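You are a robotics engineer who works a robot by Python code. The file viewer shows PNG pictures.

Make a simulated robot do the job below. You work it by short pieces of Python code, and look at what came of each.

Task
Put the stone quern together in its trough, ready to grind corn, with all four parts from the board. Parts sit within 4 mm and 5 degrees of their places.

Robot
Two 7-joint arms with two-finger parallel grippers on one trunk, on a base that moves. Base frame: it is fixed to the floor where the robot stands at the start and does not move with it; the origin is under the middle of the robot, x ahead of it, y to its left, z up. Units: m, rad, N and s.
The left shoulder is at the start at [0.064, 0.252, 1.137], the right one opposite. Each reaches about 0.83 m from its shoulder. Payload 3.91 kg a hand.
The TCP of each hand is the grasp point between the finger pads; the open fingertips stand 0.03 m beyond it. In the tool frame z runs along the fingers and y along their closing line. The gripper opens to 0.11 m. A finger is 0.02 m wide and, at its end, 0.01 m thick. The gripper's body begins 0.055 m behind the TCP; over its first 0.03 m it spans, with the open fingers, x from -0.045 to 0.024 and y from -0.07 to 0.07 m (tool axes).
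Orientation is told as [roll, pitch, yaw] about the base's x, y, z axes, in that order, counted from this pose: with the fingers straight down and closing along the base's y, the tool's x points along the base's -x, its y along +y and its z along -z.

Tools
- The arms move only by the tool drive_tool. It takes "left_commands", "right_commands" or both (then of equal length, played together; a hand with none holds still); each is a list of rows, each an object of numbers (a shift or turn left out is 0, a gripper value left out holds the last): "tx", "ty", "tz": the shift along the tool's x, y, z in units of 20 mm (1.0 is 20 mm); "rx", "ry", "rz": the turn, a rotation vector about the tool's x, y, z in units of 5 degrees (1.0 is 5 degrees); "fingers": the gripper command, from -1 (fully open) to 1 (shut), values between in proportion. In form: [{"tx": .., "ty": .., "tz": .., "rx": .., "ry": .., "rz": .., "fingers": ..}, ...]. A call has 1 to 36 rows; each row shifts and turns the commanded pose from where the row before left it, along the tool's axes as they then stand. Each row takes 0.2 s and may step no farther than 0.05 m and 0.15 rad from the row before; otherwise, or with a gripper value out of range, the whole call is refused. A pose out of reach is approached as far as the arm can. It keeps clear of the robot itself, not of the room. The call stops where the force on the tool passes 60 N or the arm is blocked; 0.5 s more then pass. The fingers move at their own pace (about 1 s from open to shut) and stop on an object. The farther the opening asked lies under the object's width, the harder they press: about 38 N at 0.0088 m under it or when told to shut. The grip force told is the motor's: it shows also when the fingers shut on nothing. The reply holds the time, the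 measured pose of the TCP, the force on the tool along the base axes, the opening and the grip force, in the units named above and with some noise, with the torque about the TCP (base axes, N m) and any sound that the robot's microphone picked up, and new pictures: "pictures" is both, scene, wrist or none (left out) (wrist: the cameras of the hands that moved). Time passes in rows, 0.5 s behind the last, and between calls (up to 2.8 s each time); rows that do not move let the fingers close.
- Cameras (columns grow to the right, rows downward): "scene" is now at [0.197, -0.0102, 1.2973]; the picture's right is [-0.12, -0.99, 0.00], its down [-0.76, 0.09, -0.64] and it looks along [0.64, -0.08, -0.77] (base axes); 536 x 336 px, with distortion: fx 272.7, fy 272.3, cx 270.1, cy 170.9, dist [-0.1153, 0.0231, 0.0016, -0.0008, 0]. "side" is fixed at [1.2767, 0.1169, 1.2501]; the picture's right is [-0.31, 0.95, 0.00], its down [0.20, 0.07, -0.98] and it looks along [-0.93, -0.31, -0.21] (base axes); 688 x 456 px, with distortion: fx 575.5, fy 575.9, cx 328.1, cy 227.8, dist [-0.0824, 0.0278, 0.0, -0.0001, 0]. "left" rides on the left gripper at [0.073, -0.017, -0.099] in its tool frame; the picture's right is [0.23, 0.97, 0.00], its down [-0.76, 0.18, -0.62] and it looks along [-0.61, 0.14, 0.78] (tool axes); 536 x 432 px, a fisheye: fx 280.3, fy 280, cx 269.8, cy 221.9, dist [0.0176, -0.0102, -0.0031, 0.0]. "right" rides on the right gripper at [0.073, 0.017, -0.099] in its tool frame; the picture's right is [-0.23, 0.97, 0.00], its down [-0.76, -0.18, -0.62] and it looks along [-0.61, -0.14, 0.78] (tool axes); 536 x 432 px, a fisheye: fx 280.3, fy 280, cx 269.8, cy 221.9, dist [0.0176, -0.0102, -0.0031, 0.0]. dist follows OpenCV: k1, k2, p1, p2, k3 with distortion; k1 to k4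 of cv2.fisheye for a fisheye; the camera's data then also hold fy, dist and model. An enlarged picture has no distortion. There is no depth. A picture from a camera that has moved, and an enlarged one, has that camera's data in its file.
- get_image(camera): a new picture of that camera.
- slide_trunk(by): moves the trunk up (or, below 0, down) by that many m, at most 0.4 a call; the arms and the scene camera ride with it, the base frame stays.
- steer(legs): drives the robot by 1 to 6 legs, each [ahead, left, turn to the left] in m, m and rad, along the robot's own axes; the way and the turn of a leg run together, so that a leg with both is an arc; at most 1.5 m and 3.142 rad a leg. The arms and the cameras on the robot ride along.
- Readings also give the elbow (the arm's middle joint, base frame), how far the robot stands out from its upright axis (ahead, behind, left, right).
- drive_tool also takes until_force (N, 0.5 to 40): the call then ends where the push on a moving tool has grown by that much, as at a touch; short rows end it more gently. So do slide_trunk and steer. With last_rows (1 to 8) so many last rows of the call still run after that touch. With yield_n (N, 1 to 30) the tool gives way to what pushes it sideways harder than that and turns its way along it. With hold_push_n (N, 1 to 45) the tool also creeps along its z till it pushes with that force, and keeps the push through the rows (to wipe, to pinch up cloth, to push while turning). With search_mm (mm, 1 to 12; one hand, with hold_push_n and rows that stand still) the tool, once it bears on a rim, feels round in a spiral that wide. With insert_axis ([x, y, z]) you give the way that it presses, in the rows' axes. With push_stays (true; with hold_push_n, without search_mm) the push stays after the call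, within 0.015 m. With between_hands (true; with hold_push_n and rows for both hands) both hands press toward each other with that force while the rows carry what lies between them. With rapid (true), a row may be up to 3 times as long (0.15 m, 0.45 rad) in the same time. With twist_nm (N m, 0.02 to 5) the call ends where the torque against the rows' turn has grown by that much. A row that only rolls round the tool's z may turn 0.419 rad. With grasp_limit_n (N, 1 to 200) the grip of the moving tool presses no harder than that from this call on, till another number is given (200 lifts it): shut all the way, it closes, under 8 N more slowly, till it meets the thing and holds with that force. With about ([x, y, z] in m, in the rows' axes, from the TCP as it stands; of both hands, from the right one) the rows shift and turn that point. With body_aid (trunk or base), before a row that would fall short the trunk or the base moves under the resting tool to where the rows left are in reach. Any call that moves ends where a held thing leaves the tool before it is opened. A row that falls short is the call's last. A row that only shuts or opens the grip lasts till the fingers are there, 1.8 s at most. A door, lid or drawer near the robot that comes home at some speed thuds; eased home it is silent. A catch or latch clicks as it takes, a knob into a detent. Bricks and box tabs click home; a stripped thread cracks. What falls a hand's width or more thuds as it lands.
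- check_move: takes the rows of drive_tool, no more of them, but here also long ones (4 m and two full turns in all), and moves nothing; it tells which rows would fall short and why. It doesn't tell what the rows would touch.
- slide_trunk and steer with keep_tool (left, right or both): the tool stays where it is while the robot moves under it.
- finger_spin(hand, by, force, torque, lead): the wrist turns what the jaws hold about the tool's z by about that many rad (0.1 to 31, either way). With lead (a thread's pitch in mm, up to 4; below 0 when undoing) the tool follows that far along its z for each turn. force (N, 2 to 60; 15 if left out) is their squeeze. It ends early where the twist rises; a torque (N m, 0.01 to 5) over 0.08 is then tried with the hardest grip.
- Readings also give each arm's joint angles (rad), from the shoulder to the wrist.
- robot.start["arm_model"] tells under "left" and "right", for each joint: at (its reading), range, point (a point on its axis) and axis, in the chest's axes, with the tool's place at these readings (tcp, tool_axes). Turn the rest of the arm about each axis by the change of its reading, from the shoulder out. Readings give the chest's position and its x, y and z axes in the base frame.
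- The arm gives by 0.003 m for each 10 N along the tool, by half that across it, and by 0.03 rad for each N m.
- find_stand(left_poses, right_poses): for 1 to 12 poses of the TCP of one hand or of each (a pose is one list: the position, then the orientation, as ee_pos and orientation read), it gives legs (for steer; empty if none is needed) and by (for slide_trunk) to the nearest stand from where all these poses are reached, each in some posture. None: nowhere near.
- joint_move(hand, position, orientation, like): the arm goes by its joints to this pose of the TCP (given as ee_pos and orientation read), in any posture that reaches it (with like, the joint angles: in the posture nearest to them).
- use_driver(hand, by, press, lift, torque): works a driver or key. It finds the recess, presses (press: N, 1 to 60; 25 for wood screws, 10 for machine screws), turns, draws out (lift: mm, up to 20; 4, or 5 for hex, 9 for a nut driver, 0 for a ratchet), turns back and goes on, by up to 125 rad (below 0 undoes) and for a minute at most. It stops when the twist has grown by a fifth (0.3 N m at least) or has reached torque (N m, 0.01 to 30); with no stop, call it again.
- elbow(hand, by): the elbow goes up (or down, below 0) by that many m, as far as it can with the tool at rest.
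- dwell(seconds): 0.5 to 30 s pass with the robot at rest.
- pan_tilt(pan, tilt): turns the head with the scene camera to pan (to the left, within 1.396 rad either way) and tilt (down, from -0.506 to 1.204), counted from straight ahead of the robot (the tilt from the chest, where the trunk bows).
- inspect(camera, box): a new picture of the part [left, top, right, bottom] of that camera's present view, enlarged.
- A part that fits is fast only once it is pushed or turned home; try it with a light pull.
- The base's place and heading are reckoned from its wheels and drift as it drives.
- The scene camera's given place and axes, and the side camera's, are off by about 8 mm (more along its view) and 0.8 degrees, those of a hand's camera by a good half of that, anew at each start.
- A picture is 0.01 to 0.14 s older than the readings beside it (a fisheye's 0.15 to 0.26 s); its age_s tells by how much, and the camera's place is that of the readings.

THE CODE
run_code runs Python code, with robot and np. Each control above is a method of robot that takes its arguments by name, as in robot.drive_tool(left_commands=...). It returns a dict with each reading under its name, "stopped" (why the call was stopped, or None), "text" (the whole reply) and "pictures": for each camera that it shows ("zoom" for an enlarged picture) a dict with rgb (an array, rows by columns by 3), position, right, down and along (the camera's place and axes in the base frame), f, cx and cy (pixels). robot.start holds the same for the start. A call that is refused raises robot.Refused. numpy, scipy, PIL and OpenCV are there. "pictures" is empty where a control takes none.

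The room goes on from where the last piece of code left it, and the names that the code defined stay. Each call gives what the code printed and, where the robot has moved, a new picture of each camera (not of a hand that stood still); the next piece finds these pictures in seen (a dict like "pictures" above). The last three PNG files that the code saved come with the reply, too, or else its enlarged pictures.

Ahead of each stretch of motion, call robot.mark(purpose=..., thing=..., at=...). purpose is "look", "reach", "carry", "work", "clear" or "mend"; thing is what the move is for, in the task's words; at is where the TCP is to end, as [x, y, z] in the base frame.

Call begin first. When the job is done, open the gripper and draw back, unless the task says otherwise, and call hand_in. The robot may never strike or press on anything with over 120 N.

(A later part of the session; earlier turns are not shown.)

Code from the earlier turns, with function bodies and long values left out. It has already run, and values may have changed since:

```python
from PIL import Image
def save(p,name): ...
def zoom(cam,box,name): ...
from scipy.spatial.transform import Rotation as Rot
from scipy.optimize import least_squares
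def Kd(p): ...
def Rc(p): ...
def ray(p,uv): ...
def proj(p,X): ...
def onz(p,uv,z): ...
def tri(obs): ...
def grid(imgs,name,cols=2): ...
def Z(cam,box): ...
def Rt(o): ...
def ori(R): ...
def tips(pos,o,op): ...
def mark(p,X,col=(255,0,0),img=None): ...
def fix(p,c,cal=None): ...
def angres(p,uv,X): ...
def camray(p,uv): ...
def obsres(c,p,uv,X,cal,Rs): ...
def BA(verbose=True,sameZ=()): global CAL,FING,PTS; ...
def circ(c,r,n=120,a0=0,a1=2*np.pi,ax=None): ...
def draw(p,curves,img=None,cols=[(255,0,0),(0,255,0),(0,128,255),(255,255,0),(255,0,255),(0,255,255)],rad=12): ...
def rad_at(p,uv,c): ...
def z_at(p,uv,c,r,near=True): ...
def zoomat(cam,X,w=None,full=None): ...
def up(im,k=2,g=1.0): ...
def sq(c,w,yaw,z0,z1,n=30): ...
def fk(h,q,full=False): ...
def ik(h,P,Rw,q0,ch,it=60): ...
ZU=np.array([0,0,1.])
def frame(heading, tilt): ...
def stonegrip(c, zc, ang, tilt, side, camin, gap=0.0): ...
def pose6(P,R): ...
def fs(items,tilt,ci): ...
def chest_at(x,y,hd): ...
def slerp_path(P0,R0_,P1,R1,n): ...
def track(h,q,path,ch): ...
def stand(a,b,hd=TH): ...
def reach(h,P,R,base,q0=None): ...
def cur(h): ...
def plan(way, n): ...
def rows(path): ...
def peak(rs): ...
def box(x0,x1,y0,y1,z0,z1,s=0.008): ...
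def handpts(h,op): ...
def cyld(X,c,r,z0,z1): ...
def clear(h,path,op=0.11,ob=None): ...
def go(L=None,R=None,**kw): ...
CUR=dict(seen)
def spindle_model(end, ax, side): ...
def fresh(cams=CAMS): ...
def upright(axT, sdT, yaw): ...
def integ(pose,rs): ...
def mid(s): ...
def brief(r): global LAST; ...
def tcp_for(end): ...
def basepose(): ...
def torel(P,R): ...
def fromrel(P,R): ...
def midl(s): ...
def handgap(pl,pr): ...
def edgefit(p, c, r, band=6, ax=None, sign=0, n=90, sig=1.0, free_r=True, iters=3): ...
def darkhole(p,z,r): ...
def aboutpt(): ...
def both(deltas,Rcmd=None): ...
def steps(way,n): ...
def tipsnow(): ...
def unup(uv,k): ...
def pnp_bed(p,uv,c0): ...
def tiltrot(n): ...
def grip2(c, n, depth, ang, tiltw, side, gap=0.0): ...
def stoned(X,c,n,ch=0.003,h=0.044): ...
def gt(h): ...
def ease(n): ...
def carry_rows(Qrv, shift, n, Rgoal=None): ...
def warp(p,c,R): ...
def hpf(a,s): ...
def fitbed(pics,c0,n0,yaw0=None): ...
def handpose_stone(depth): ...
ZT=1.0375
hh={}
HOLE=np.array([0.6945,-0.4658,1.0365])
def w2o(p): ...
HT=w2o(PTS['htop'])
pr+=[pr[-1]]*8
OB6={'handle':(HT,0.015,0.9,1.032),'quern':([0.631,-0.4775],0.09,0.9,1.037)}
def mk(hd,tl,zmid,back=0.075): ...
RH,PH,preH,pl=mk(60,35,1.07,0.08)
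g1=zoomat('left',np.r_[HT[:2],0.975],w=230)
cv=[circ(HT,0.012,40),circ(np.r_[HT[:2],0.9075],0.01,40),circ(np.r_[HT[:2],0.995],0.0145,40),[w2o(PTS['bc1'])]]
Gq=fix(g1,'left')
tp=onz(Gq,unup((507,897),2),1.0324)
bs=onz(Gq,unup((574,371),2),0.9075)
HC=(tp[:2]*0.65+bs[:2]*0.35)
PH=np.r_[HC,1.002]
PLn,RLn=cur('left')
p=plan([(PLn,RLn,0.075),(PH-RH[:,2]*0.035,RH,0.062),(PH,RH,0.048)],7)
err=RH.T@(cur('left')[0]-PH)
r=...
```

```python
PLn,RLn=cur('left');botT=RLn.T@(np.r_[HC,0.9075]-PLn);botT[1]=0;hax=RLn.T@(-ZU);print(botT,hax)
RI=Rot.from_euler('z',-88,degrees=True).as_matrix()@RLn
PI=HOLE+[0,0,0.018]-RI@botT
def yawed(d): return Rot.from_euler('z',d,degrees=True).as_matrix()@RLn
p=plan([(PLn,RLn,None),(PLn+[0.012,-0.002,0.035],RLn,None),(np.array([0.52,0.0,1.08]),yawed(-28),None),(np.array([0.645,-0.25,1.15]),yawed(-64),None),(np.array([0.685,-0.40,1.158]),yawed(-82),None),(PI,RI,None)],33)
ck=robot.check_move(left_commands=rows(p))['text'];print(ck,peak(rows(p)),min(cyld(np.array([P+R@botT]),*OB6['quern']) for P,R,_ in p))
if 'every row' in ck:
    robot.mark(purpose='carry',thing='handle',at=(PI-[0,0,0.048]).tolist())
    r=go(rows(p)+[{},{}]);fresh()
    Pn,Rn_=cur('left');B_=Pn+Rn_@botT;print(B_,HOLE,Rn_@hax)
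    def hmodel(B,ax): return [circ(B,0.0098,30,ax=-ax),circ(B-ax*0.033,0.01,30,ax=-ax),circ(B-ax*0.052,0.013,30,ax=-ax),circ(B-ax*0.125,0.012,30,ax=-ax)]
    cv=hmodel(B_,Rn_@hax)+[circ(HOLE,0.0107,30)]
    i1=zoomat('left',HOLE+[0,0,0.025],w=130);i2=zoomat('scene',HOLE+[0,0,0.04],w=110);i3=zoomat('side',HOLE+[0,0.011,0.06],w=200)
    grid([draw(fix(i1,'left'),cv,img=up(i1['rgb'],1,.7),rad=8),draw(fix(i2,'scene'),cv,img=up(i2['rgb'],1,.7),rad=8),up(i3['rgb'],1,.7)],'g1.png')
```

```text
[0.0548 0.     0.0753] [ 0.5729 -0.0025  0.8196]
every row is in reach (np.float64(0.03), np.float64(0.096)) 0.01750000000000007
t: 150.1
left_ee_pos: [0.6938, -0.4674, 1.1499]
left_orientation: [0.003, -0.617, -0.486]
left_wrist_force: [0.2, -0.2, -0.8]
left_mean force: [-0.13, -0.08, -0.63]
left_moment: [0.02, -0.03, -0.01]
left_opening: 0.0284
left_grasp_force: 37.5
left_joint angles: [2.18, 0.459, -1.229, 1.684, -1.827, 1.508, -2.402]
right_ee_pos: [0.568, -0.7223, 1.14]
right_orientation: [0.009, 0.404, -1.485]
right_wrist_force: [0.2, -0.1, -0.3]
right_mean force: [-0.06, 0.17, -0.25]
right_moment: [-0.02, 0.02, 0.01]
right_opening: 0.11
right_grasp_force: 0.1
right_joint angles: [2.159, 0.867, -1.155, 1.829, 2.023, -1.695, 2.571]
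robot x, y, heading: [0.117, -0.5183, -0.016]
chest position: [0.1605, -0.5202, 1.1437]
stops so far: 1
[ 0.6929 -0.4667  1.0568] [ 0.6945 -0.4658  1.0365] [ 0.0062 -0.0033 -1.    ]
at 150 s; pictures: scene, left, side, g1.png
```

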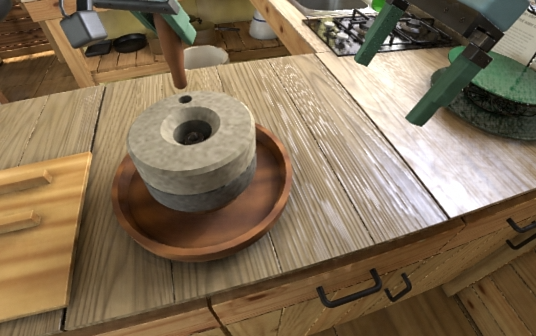

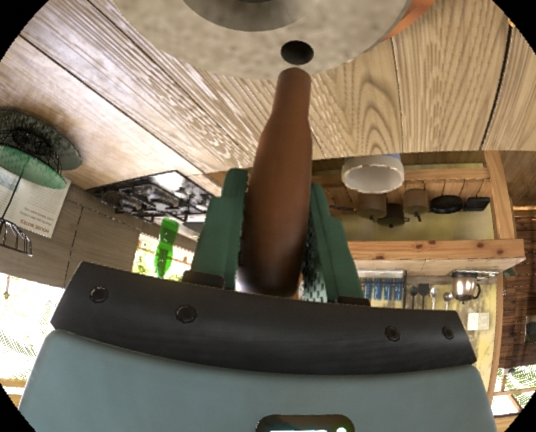

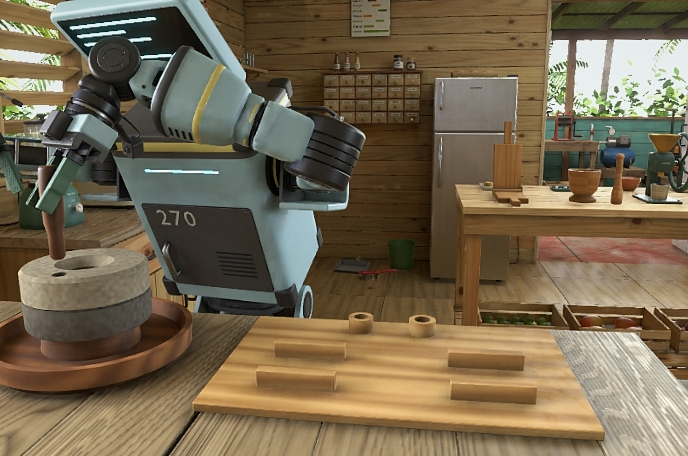

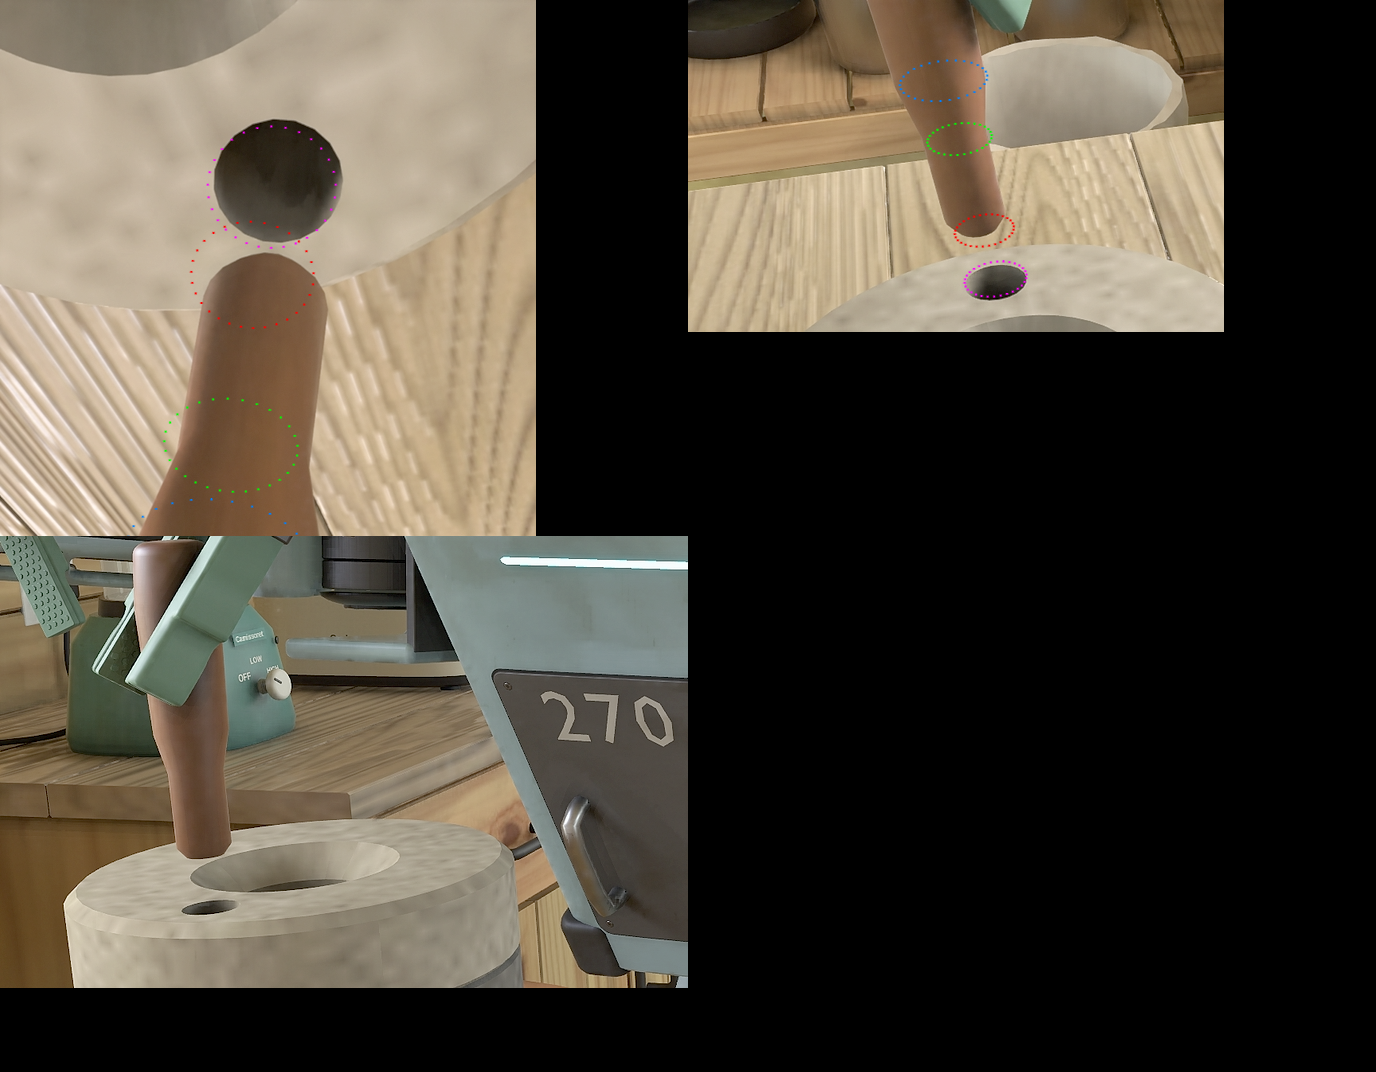

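```python
def rel_offset(views,zs,zh):
    out=[]
    for z in zs:
        A_=[];b_=[]
        for q,m1,m2,hc in views:
            n=np.cross(ray(q,m1),ray(q,m2));n/=np.linalg.norm(n);H=onz(q,hc,zh);o=np.array(q['position'])
            A_.append(n[:2]);b_.append(-(n@(np.r_[H[:2],z]-o)))
        x,res,_,_=np.linalg.lstsq(np.array(A_),np.array(b_),rcond=None);out.append((z,x,np.array(A_)@x-np.array(b_)))
    return out
V=[(fix(i1,'left'),(264.5,308),(244,460),(278,181)),(fix(i2,'scene'),(286,213),(268,138),(308,283)),(fix(i3,'side'),(203.5,309),(197.5,230),(209,371.5))]
for o_ in rel_offset(V,[1.057,1.09],1.0365): print(o_)
print([onz(v[0],v[3],1.0365) for v in V])
```

```text
(1.057, array([-0.0002,  0.0007]), array([-0.0003,  0.0005,  0.0002]))
(1.09, array([-0.0016,  0.0004]), array([ 0.0002, -0.0003, -0.0001]))
[array([ 0.6931, -0.4643,  1.0365]), array([ 0.6915, -0.4662,  1.0365]), array([ 0.6908, -0.456 ,  1.0365])]
at 150 s; pictures: none, as the robot has not moved
```

```python
WO=np.array([0.6908-0.6931,-0.456+0.4643,0])
j1=fix(Z('side',[10,155,110,285]),'side');j2=fix(Z('scene',[140,0,230,110]),'scene');j3=fix(Z('left',[200,50,360,300]),'left')
def vline(c): return np.array([c+[0,0,z] for z in np.linspace(0,0.15,31)])
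ims=[]
for q,hc in((j1,onz(V[2][0],V[2][3],1.0365)),(j2,onz(V[1][0],V[1][3],1.0365)),(j3,onz(V[0][0],V[0][3],1.0365))):
    ims.append(up(draw(q,[vline(hc),circ(hc+[0,0,0.025],0.0098,24),circ(hc+[0,0,0.055],0.0098,24),circ(hc+[0,0,0.073],0.013,24),circ(hc+[0,0,0.142],0.013,24)],img=up(q['rgb'],1,.6),rad=6),1.6))
grid(ims[:1],'g1.png',1);grid(ims[1:2],'g2.png',1);grid(ims[2:],'g3.png',1)
```

```text
at 150 s; pictures: g1.png, g2.png, g3.png
```

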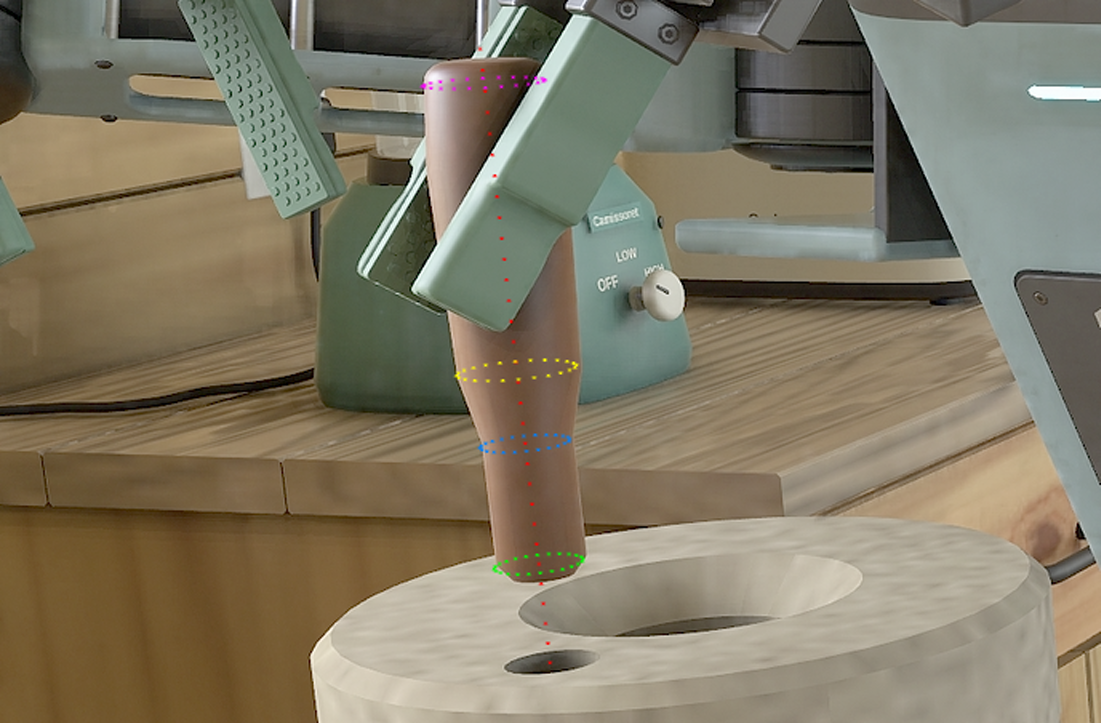

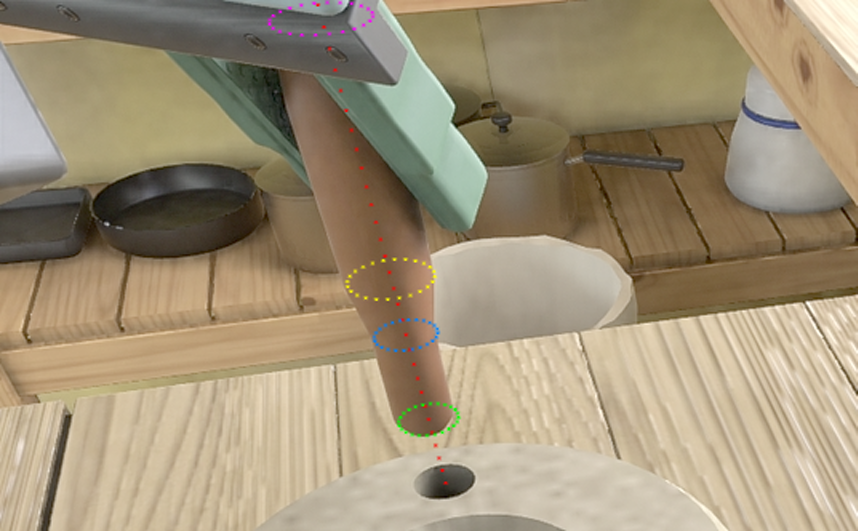

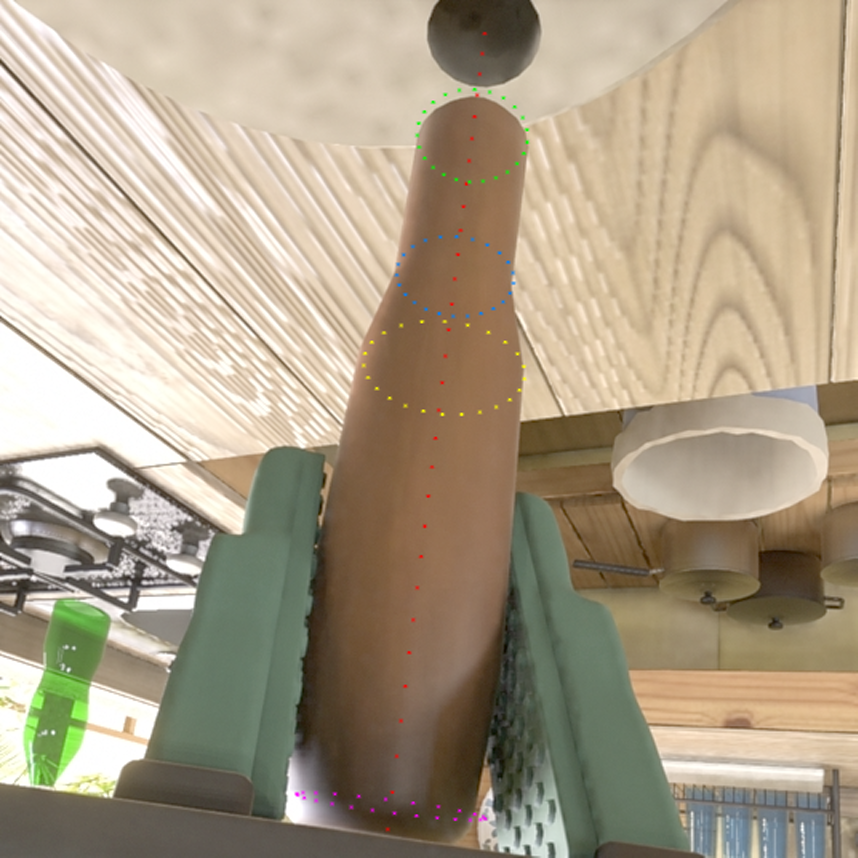

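```python
Pn,Rn_=cur('left');d=np.array([0.0003,-0.0005,0])
path=[(Pn,Rn_,None)]+[(Pn+d+[0,0,-z],Rn_,None) for z in(0.005,0.010,0.014,0.018,0.021,0.024,0.028,0.033,0.038,0.043,0.047,0.05,0.053,0.056,0.059,0.062)]
r=go(rows(path),until_force=12);fresh()
P2,R2_=cur('left');print('went',P2-Pn,'bottom',P2+R2_@botT)
j1=fix(Z('side',[10,185,130,315]),'side');j3=fix(Z('left',[220,20,370,220]),'left')
grid([up(j1['rgb'],1,.7),up(j3['rgb'],1,.7)],'g1.png')
```

```text
t: 154.0
left_ee_pos: [0.6947, -0.4664, 1.0993]
left_orientation: [-0.003, -0.62, -0.486]
left_wrist_force: [-2.0, -2.2, 2.4]
left_moment: [-0.16, 0.09, 0.02]
left_opening: 0.0284
left_grasp_force: 38.2
left_joint angles: [2.089, 0.494, -1.271, 1.754, -1.904, 1.436, -2.368]
right_ee_pos: [0.5684, -0.7225, 1.1418]
right_orientation: [0.009, 0.405, -1.485]
right_wrist_force: [-0.7, 0.1, 0.2]
right_moment: [-0.01, -0.01, 0.02]
right_opening: 0.11
right_grasp_force: 0.0
right_joint angles: [2.159, 0.867, -1.155, 1.829, 2.025, -1.695, 2.571]
robot x, y, heading: [0.1169, -0.5184, -0.016]
chest position: [0.1615, -0.5205, 1.1426]
stops so far: 1
stopped in row 16 (left hand): the force on the tool changed by as much as was asked; the commanded pose now lies on the row's line, as far along as the tool got
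went [ 0.0009  0.001  -0.0506] bottom [ 0.6938 -0.4662  1.0062]
at 154 s; pictures: scene, left, side, g1.png
```

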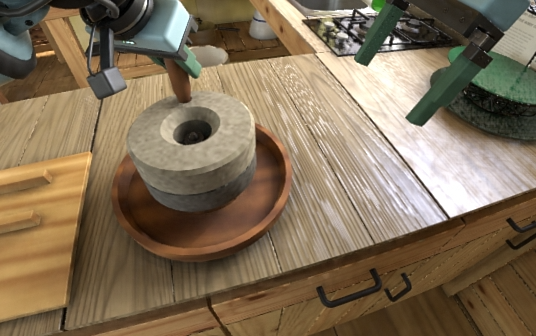

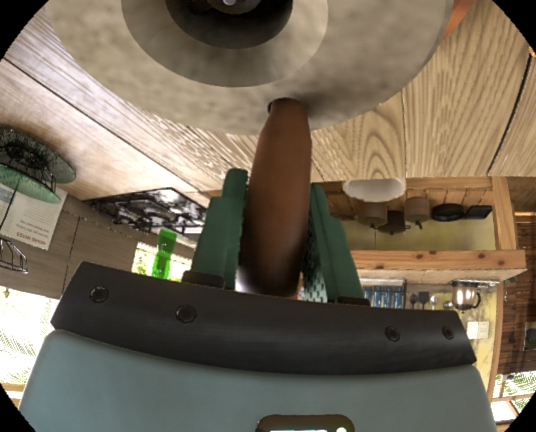

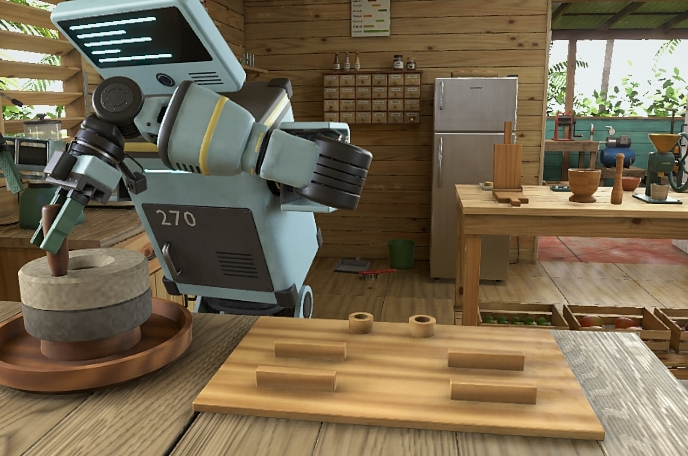

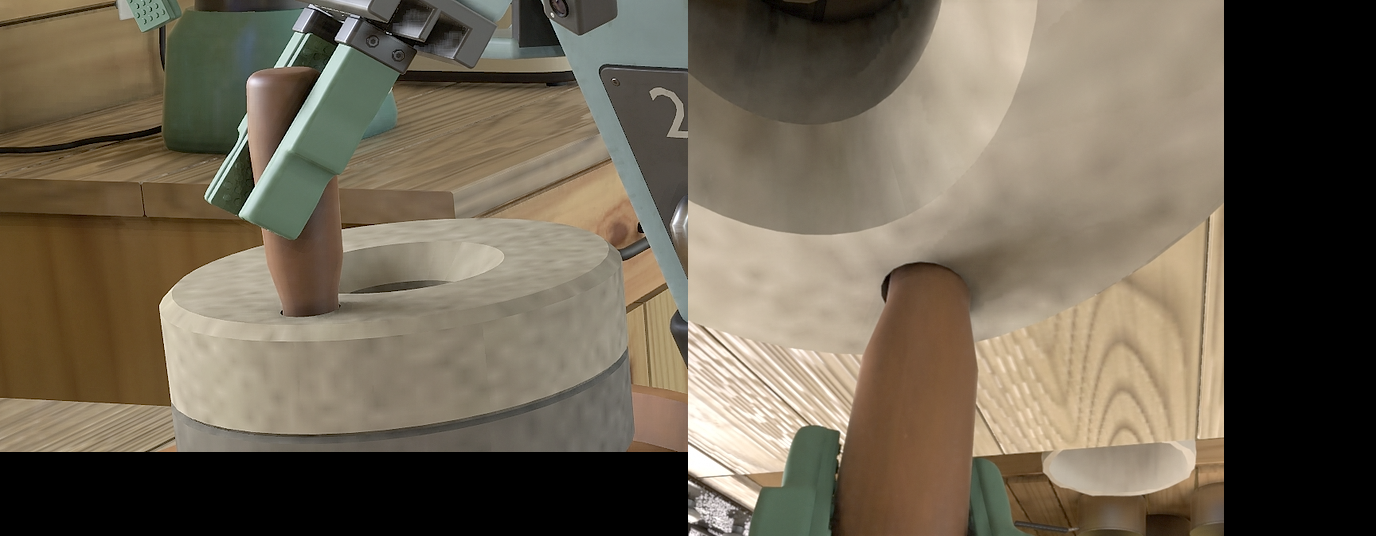

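```python
qh=hh['left'][0];arc=[(303,360),(312,322),(338,295),(372,286),(405,292)]
f=least_squares(lambda z:np.linalg.norm(onz(qh,arc,z[0])[:,:2]-hh['left'][1][0][:2],axis=1)-0.0106,[1.01]);print('hole floor',f.x,'depth',ZT-f.x[0],f.fun)
robot.mark(purpose='work',thing='handle',at=(P2-[0,0,0.001]).tolist())
path=[(P2+[0,0,-z],R2_,None) for z in(0,0.002,0.004,0.006,0.008,0.010,0.012,0.014,0.016)]
r=go(rows(path),until_force=22)
P3,R3_=cur('left');print('went',P3-P2,'bottom',P3+R3_@botT)
```

```text
hole floor [1.0076] depth 0.02991763694589289 [-0.      0.0001  0.     -0.0001 -0.0001]
t: 156.2
left_ee_pos: [0.6943, -0.4664, 1.0989]
left_orientation: [0.0, -0.629, -0.484]
left_wrist_force: [0.4, -1.9, 2.2]
left_moment: [-0.12, -0.02, -0.01]
left_opening: 0.0284
left_grasp_force: 38.2
left_joint angles: [2.089, 0.497, -1.271, 1.766, -1.915, 1.433, -2.358]
right_ee_pos: [0.5685, -0.7222, 1.142]
right_orientation: [0.009, 0.404, -1.485]
right_wrist_force: [-0.4, 0.2, -0.6]
right_moment: [0.0, 0.02, 0.03]
right_opening: 0.11
right_grasp_force: 0.2
right_joint angles: [2.161, 0.867, -1.155, 1.829, 2.025, -1.696, 2.571]
robot x, y, heading: [0.1169, -0.5183, -0.016]
chest position: [0.1616, -0.5202, 1.1425]
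stops so far: 1
stopped in row 8 (left hand): the force on the tool changed by as much as was asked; the commanded pose now lies on the row's line, as far along as the tool got
went [-0.0004  0.     -0.0004] bottom [ 0.6943 -0.4664  1.0058]
at 156 s; pictures: scene, side
```

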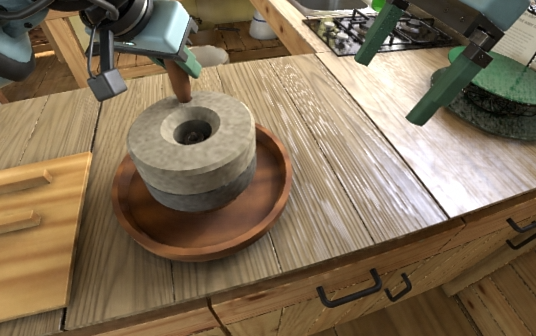

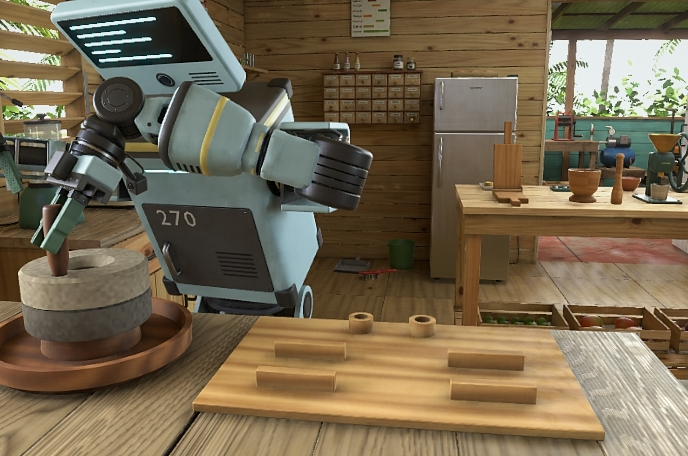

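```python
end=np.array([0.53,-0.31,1.16])
p=plan([(P3,R3_,0.07),(P3-R3_[:,2]*0.05+[-0.012,0.006,0],R3_,0.1),(np.array([0.61,-0.41,1.165]),R3_,0.11),(end,R3_,0.11)],11)
OB7={'handle':(HOLE,0.015,0.9,1.132),'quern':([0.631,-0.4775],0.09,0.9,1.037)}
ck=robot.check_move(left_commands=rows(p))['text'];print(ck,clear('left',p,ob=OB7))
if 'every row' in ck:
    robot.mark(purpose='clear',thing='handle',at=end.tolist())
    r=go([{'fingers':-0.27},{}]+rows(p)+[{},{}]);fresh()
    f1_=Z('side',[0,190,215,400]);f2_=Z('scene',[100,20,300,270])
    Image.fromarray(up(f1_['rgb'],1.5,.8)).save('g1.png');Image.fromarray(up(f2_['rgb'],1.5,.8)).save('g2.png')
```

```text
every row is in reach {'handlef': 0.019, 'quernf': 0.032, 'handleb': 0.019}
t: 159.7
left_ee_pos: [0.5316, -0.3103, 1.1617]
left_orientation: [0.003, -0.615, -0.484]
left_wrist_force: [0.7, -0.3, -0.1]
left_mean force: [-0.39, 0.29, 0.01]
left_moment: [0.0, 0.0, -0.05]
left_opening: 0.1097
left_grasp_force: 0.1
left_joint angles: [2.154, 1.054, -0.972, 2.321, -1.503, 1.62, -2.32]
right_ee_pos: [0.5688, -0.7228, 1.1408]
right_orientation: [0.009, 0.405, -1.485]
right_wrist_force: [-0.7, -0.1, 0.3]
right_mean force: [-0.06, -0.28, 0.06]
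right_moment: [-0.01, -0.01, -0.01]
right_opening: 0.11
right_grasp_force: 0.0
right_joint angles: [2.159, 0.867, -1.155, 1.829, 2.023, -1.695, 2.571]
robot x, y, heading: [0.117, -0.5183, -0.016]
chest position: [0.1617, -0.5205, 1.143]
stops so far: 1
at 160 s; pictures: scene, left, side, g1.png, g2.png
```

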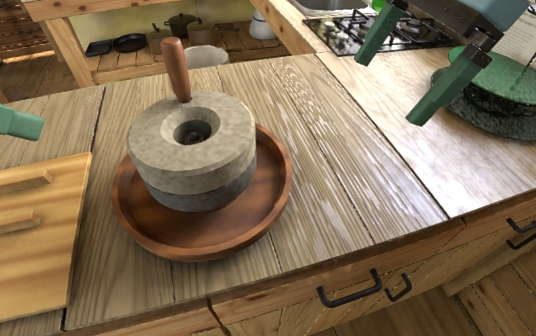

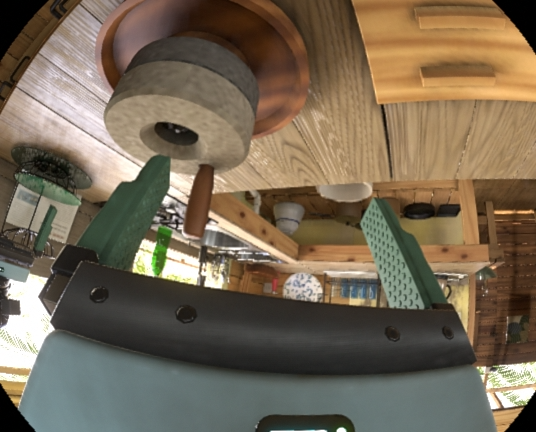

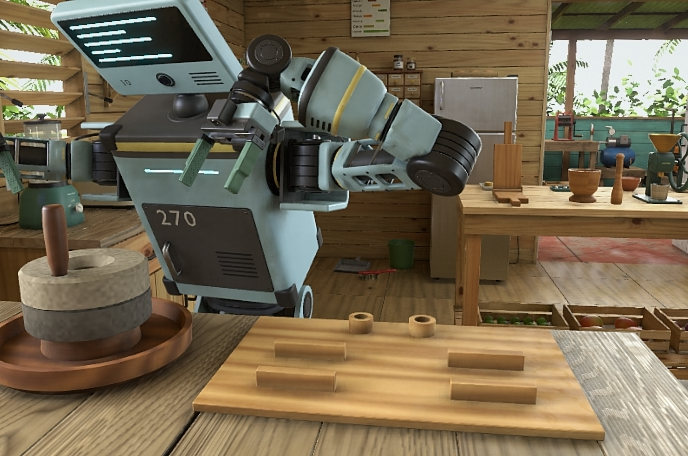

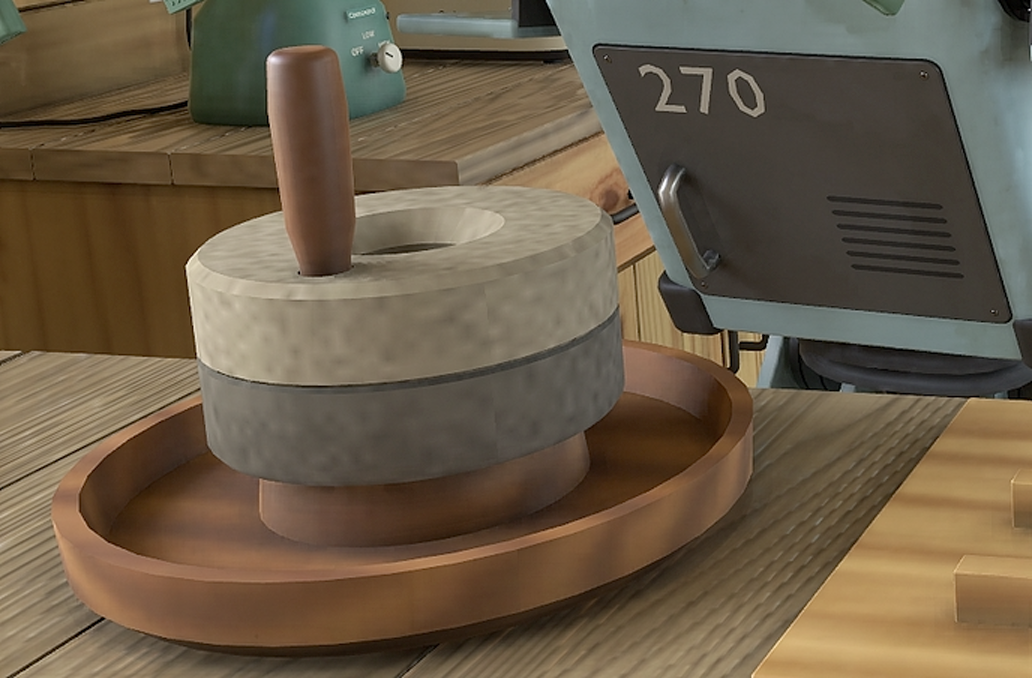

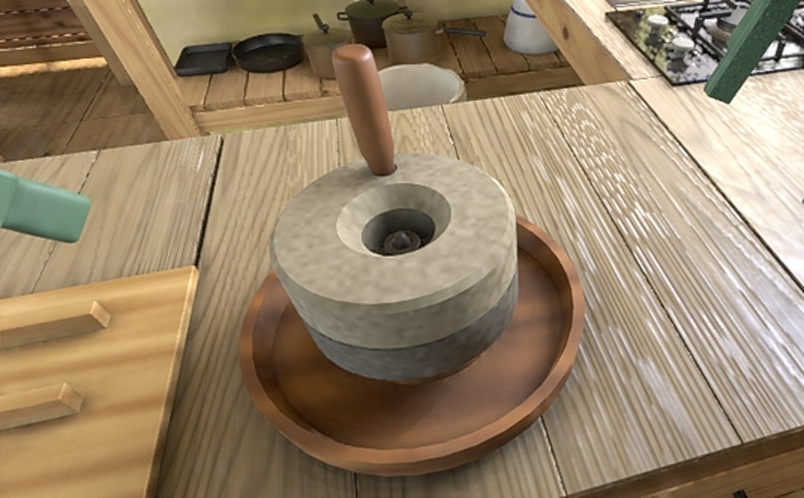

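```python
qs=fix(f1_,'side');qc2=fix(zoomat('scene',[0.631,-0.4775,0.99],w=230),'scene');ql=fix(zoomat('left',[0.631,-0.4775,1.02],w=260),'left')
for nm,q,c in(('scene',qc2,[0.630,-0.4778]),('left',ql,[0.631,-0.477]),('side',qs,[0.630,-0.4665])):
    print(nm,'runner',edgefit(q,np.r_[c,1.037],0.0418,band=6,free_r=False),'trough rim',edgefit(q,np.r_[c,0.939],0.15,band=4))
tp=tri([(fix(f2_,'scene'),unup((352,52),1.5)),(ql,proj(fix(CUR['left'],'left'),[0.6935,-0.4655,1.131])*0+proj(ql,[0.6935,-0.4655,1.131]))])
ims=[]
for q,c,hc in((qs,[0.6305,-0.4662],[0.6908,-0.456]),(qc2,[0.6295,-0.478],[0.6915,-0.4662]),(ql,[0.631,-0.477],[0.6931,-0.4643])):
    cv=[circ(np.r_[c,0.939],0.15),circ(np.r_[c,1.037],0.085),circ(np.r_[c,0.9925],0.09),circ(np.r_[hc,1.131],0.012,24),circ(np.r_[c,1.02],0.003,8),circ(np.r_[c,0.951],0.09)]
    ims.append(draw(q,cv,img=up(q['rgb'],1,.75),rad=6))
grid(ims,'g1.png')
```

```text
scene runner (array([ 0.6287, -0.4771,  1.037 ]), 0.0418, 0.8876404494382022, 89) trough rim (array([ 0.6294, -0.4776,  0.939 ]), np.float64(0.14848767617459052), 0.5576923076923077, 52)
left runner (array([ 0.6267, -0.4735,  1.037 ]), 0.0418, 0.36666666666666664, 90) trough rim (array([ 0.6271, -0.4727,  0.939 ]), np.float64(0.14683078726426066), 0.6027397260273972, 73)
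side runner (array([ 0.6284, -0.4669,  1.037 ]), 0.0418, 0.45454545454545453, 66) trough rim (array([ 0.6345, -0.4635,  0.939 ]), np.float64(0.1487334368195978), 0.5324675324675324, 77)
at 160 s; pictures: g1.png
```

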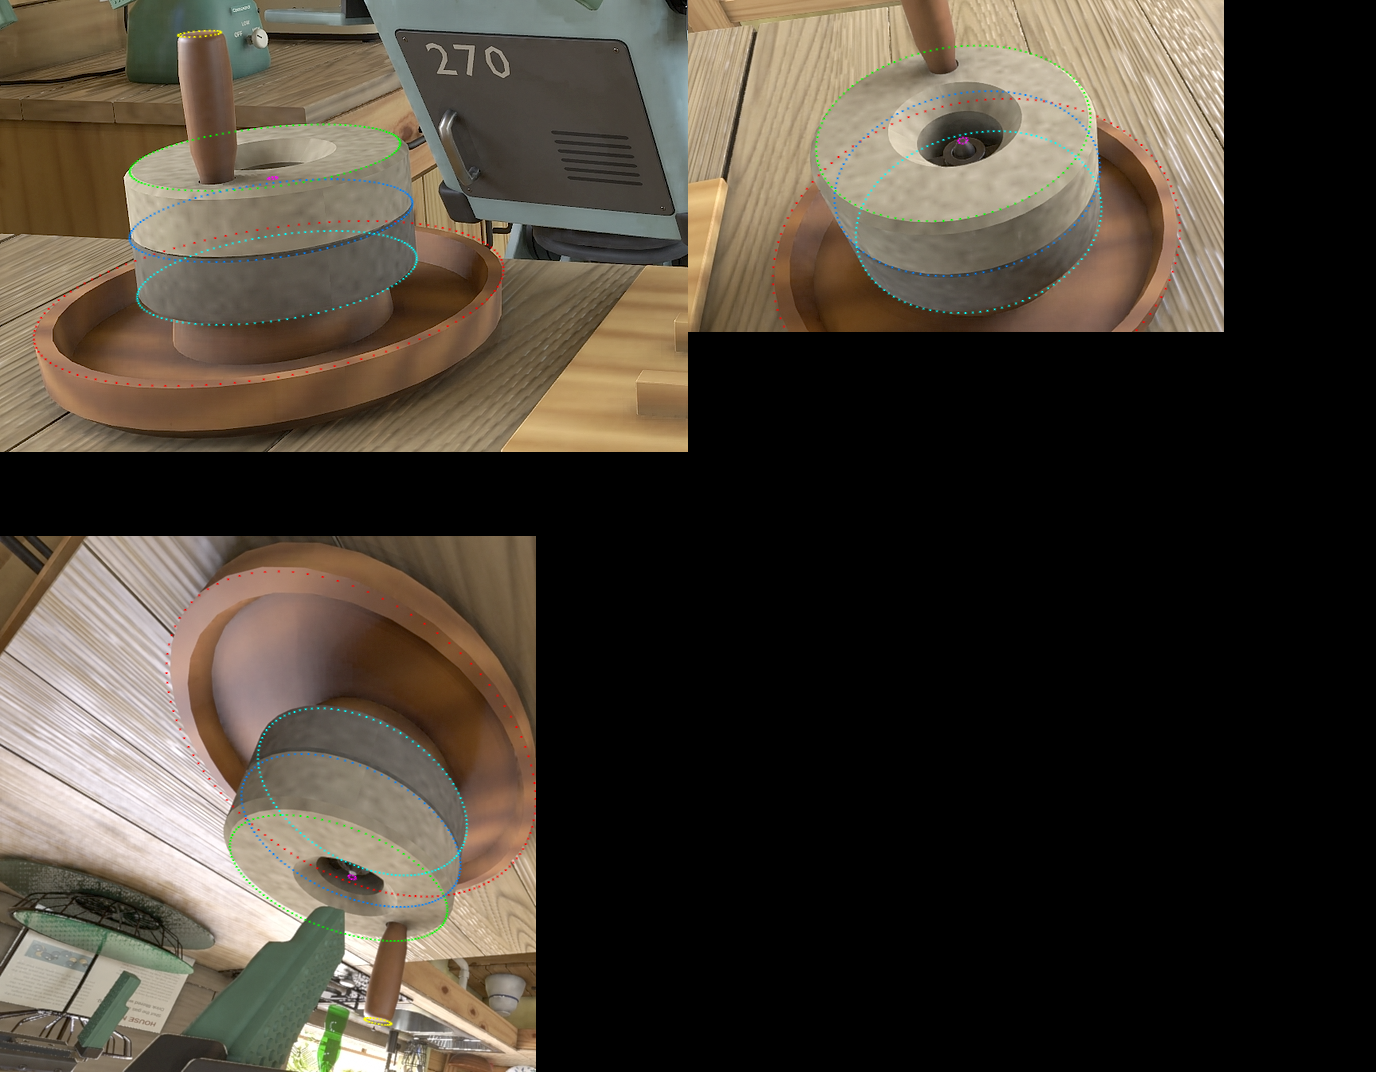

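Request:
hand_in()

```text
Handed in.
```

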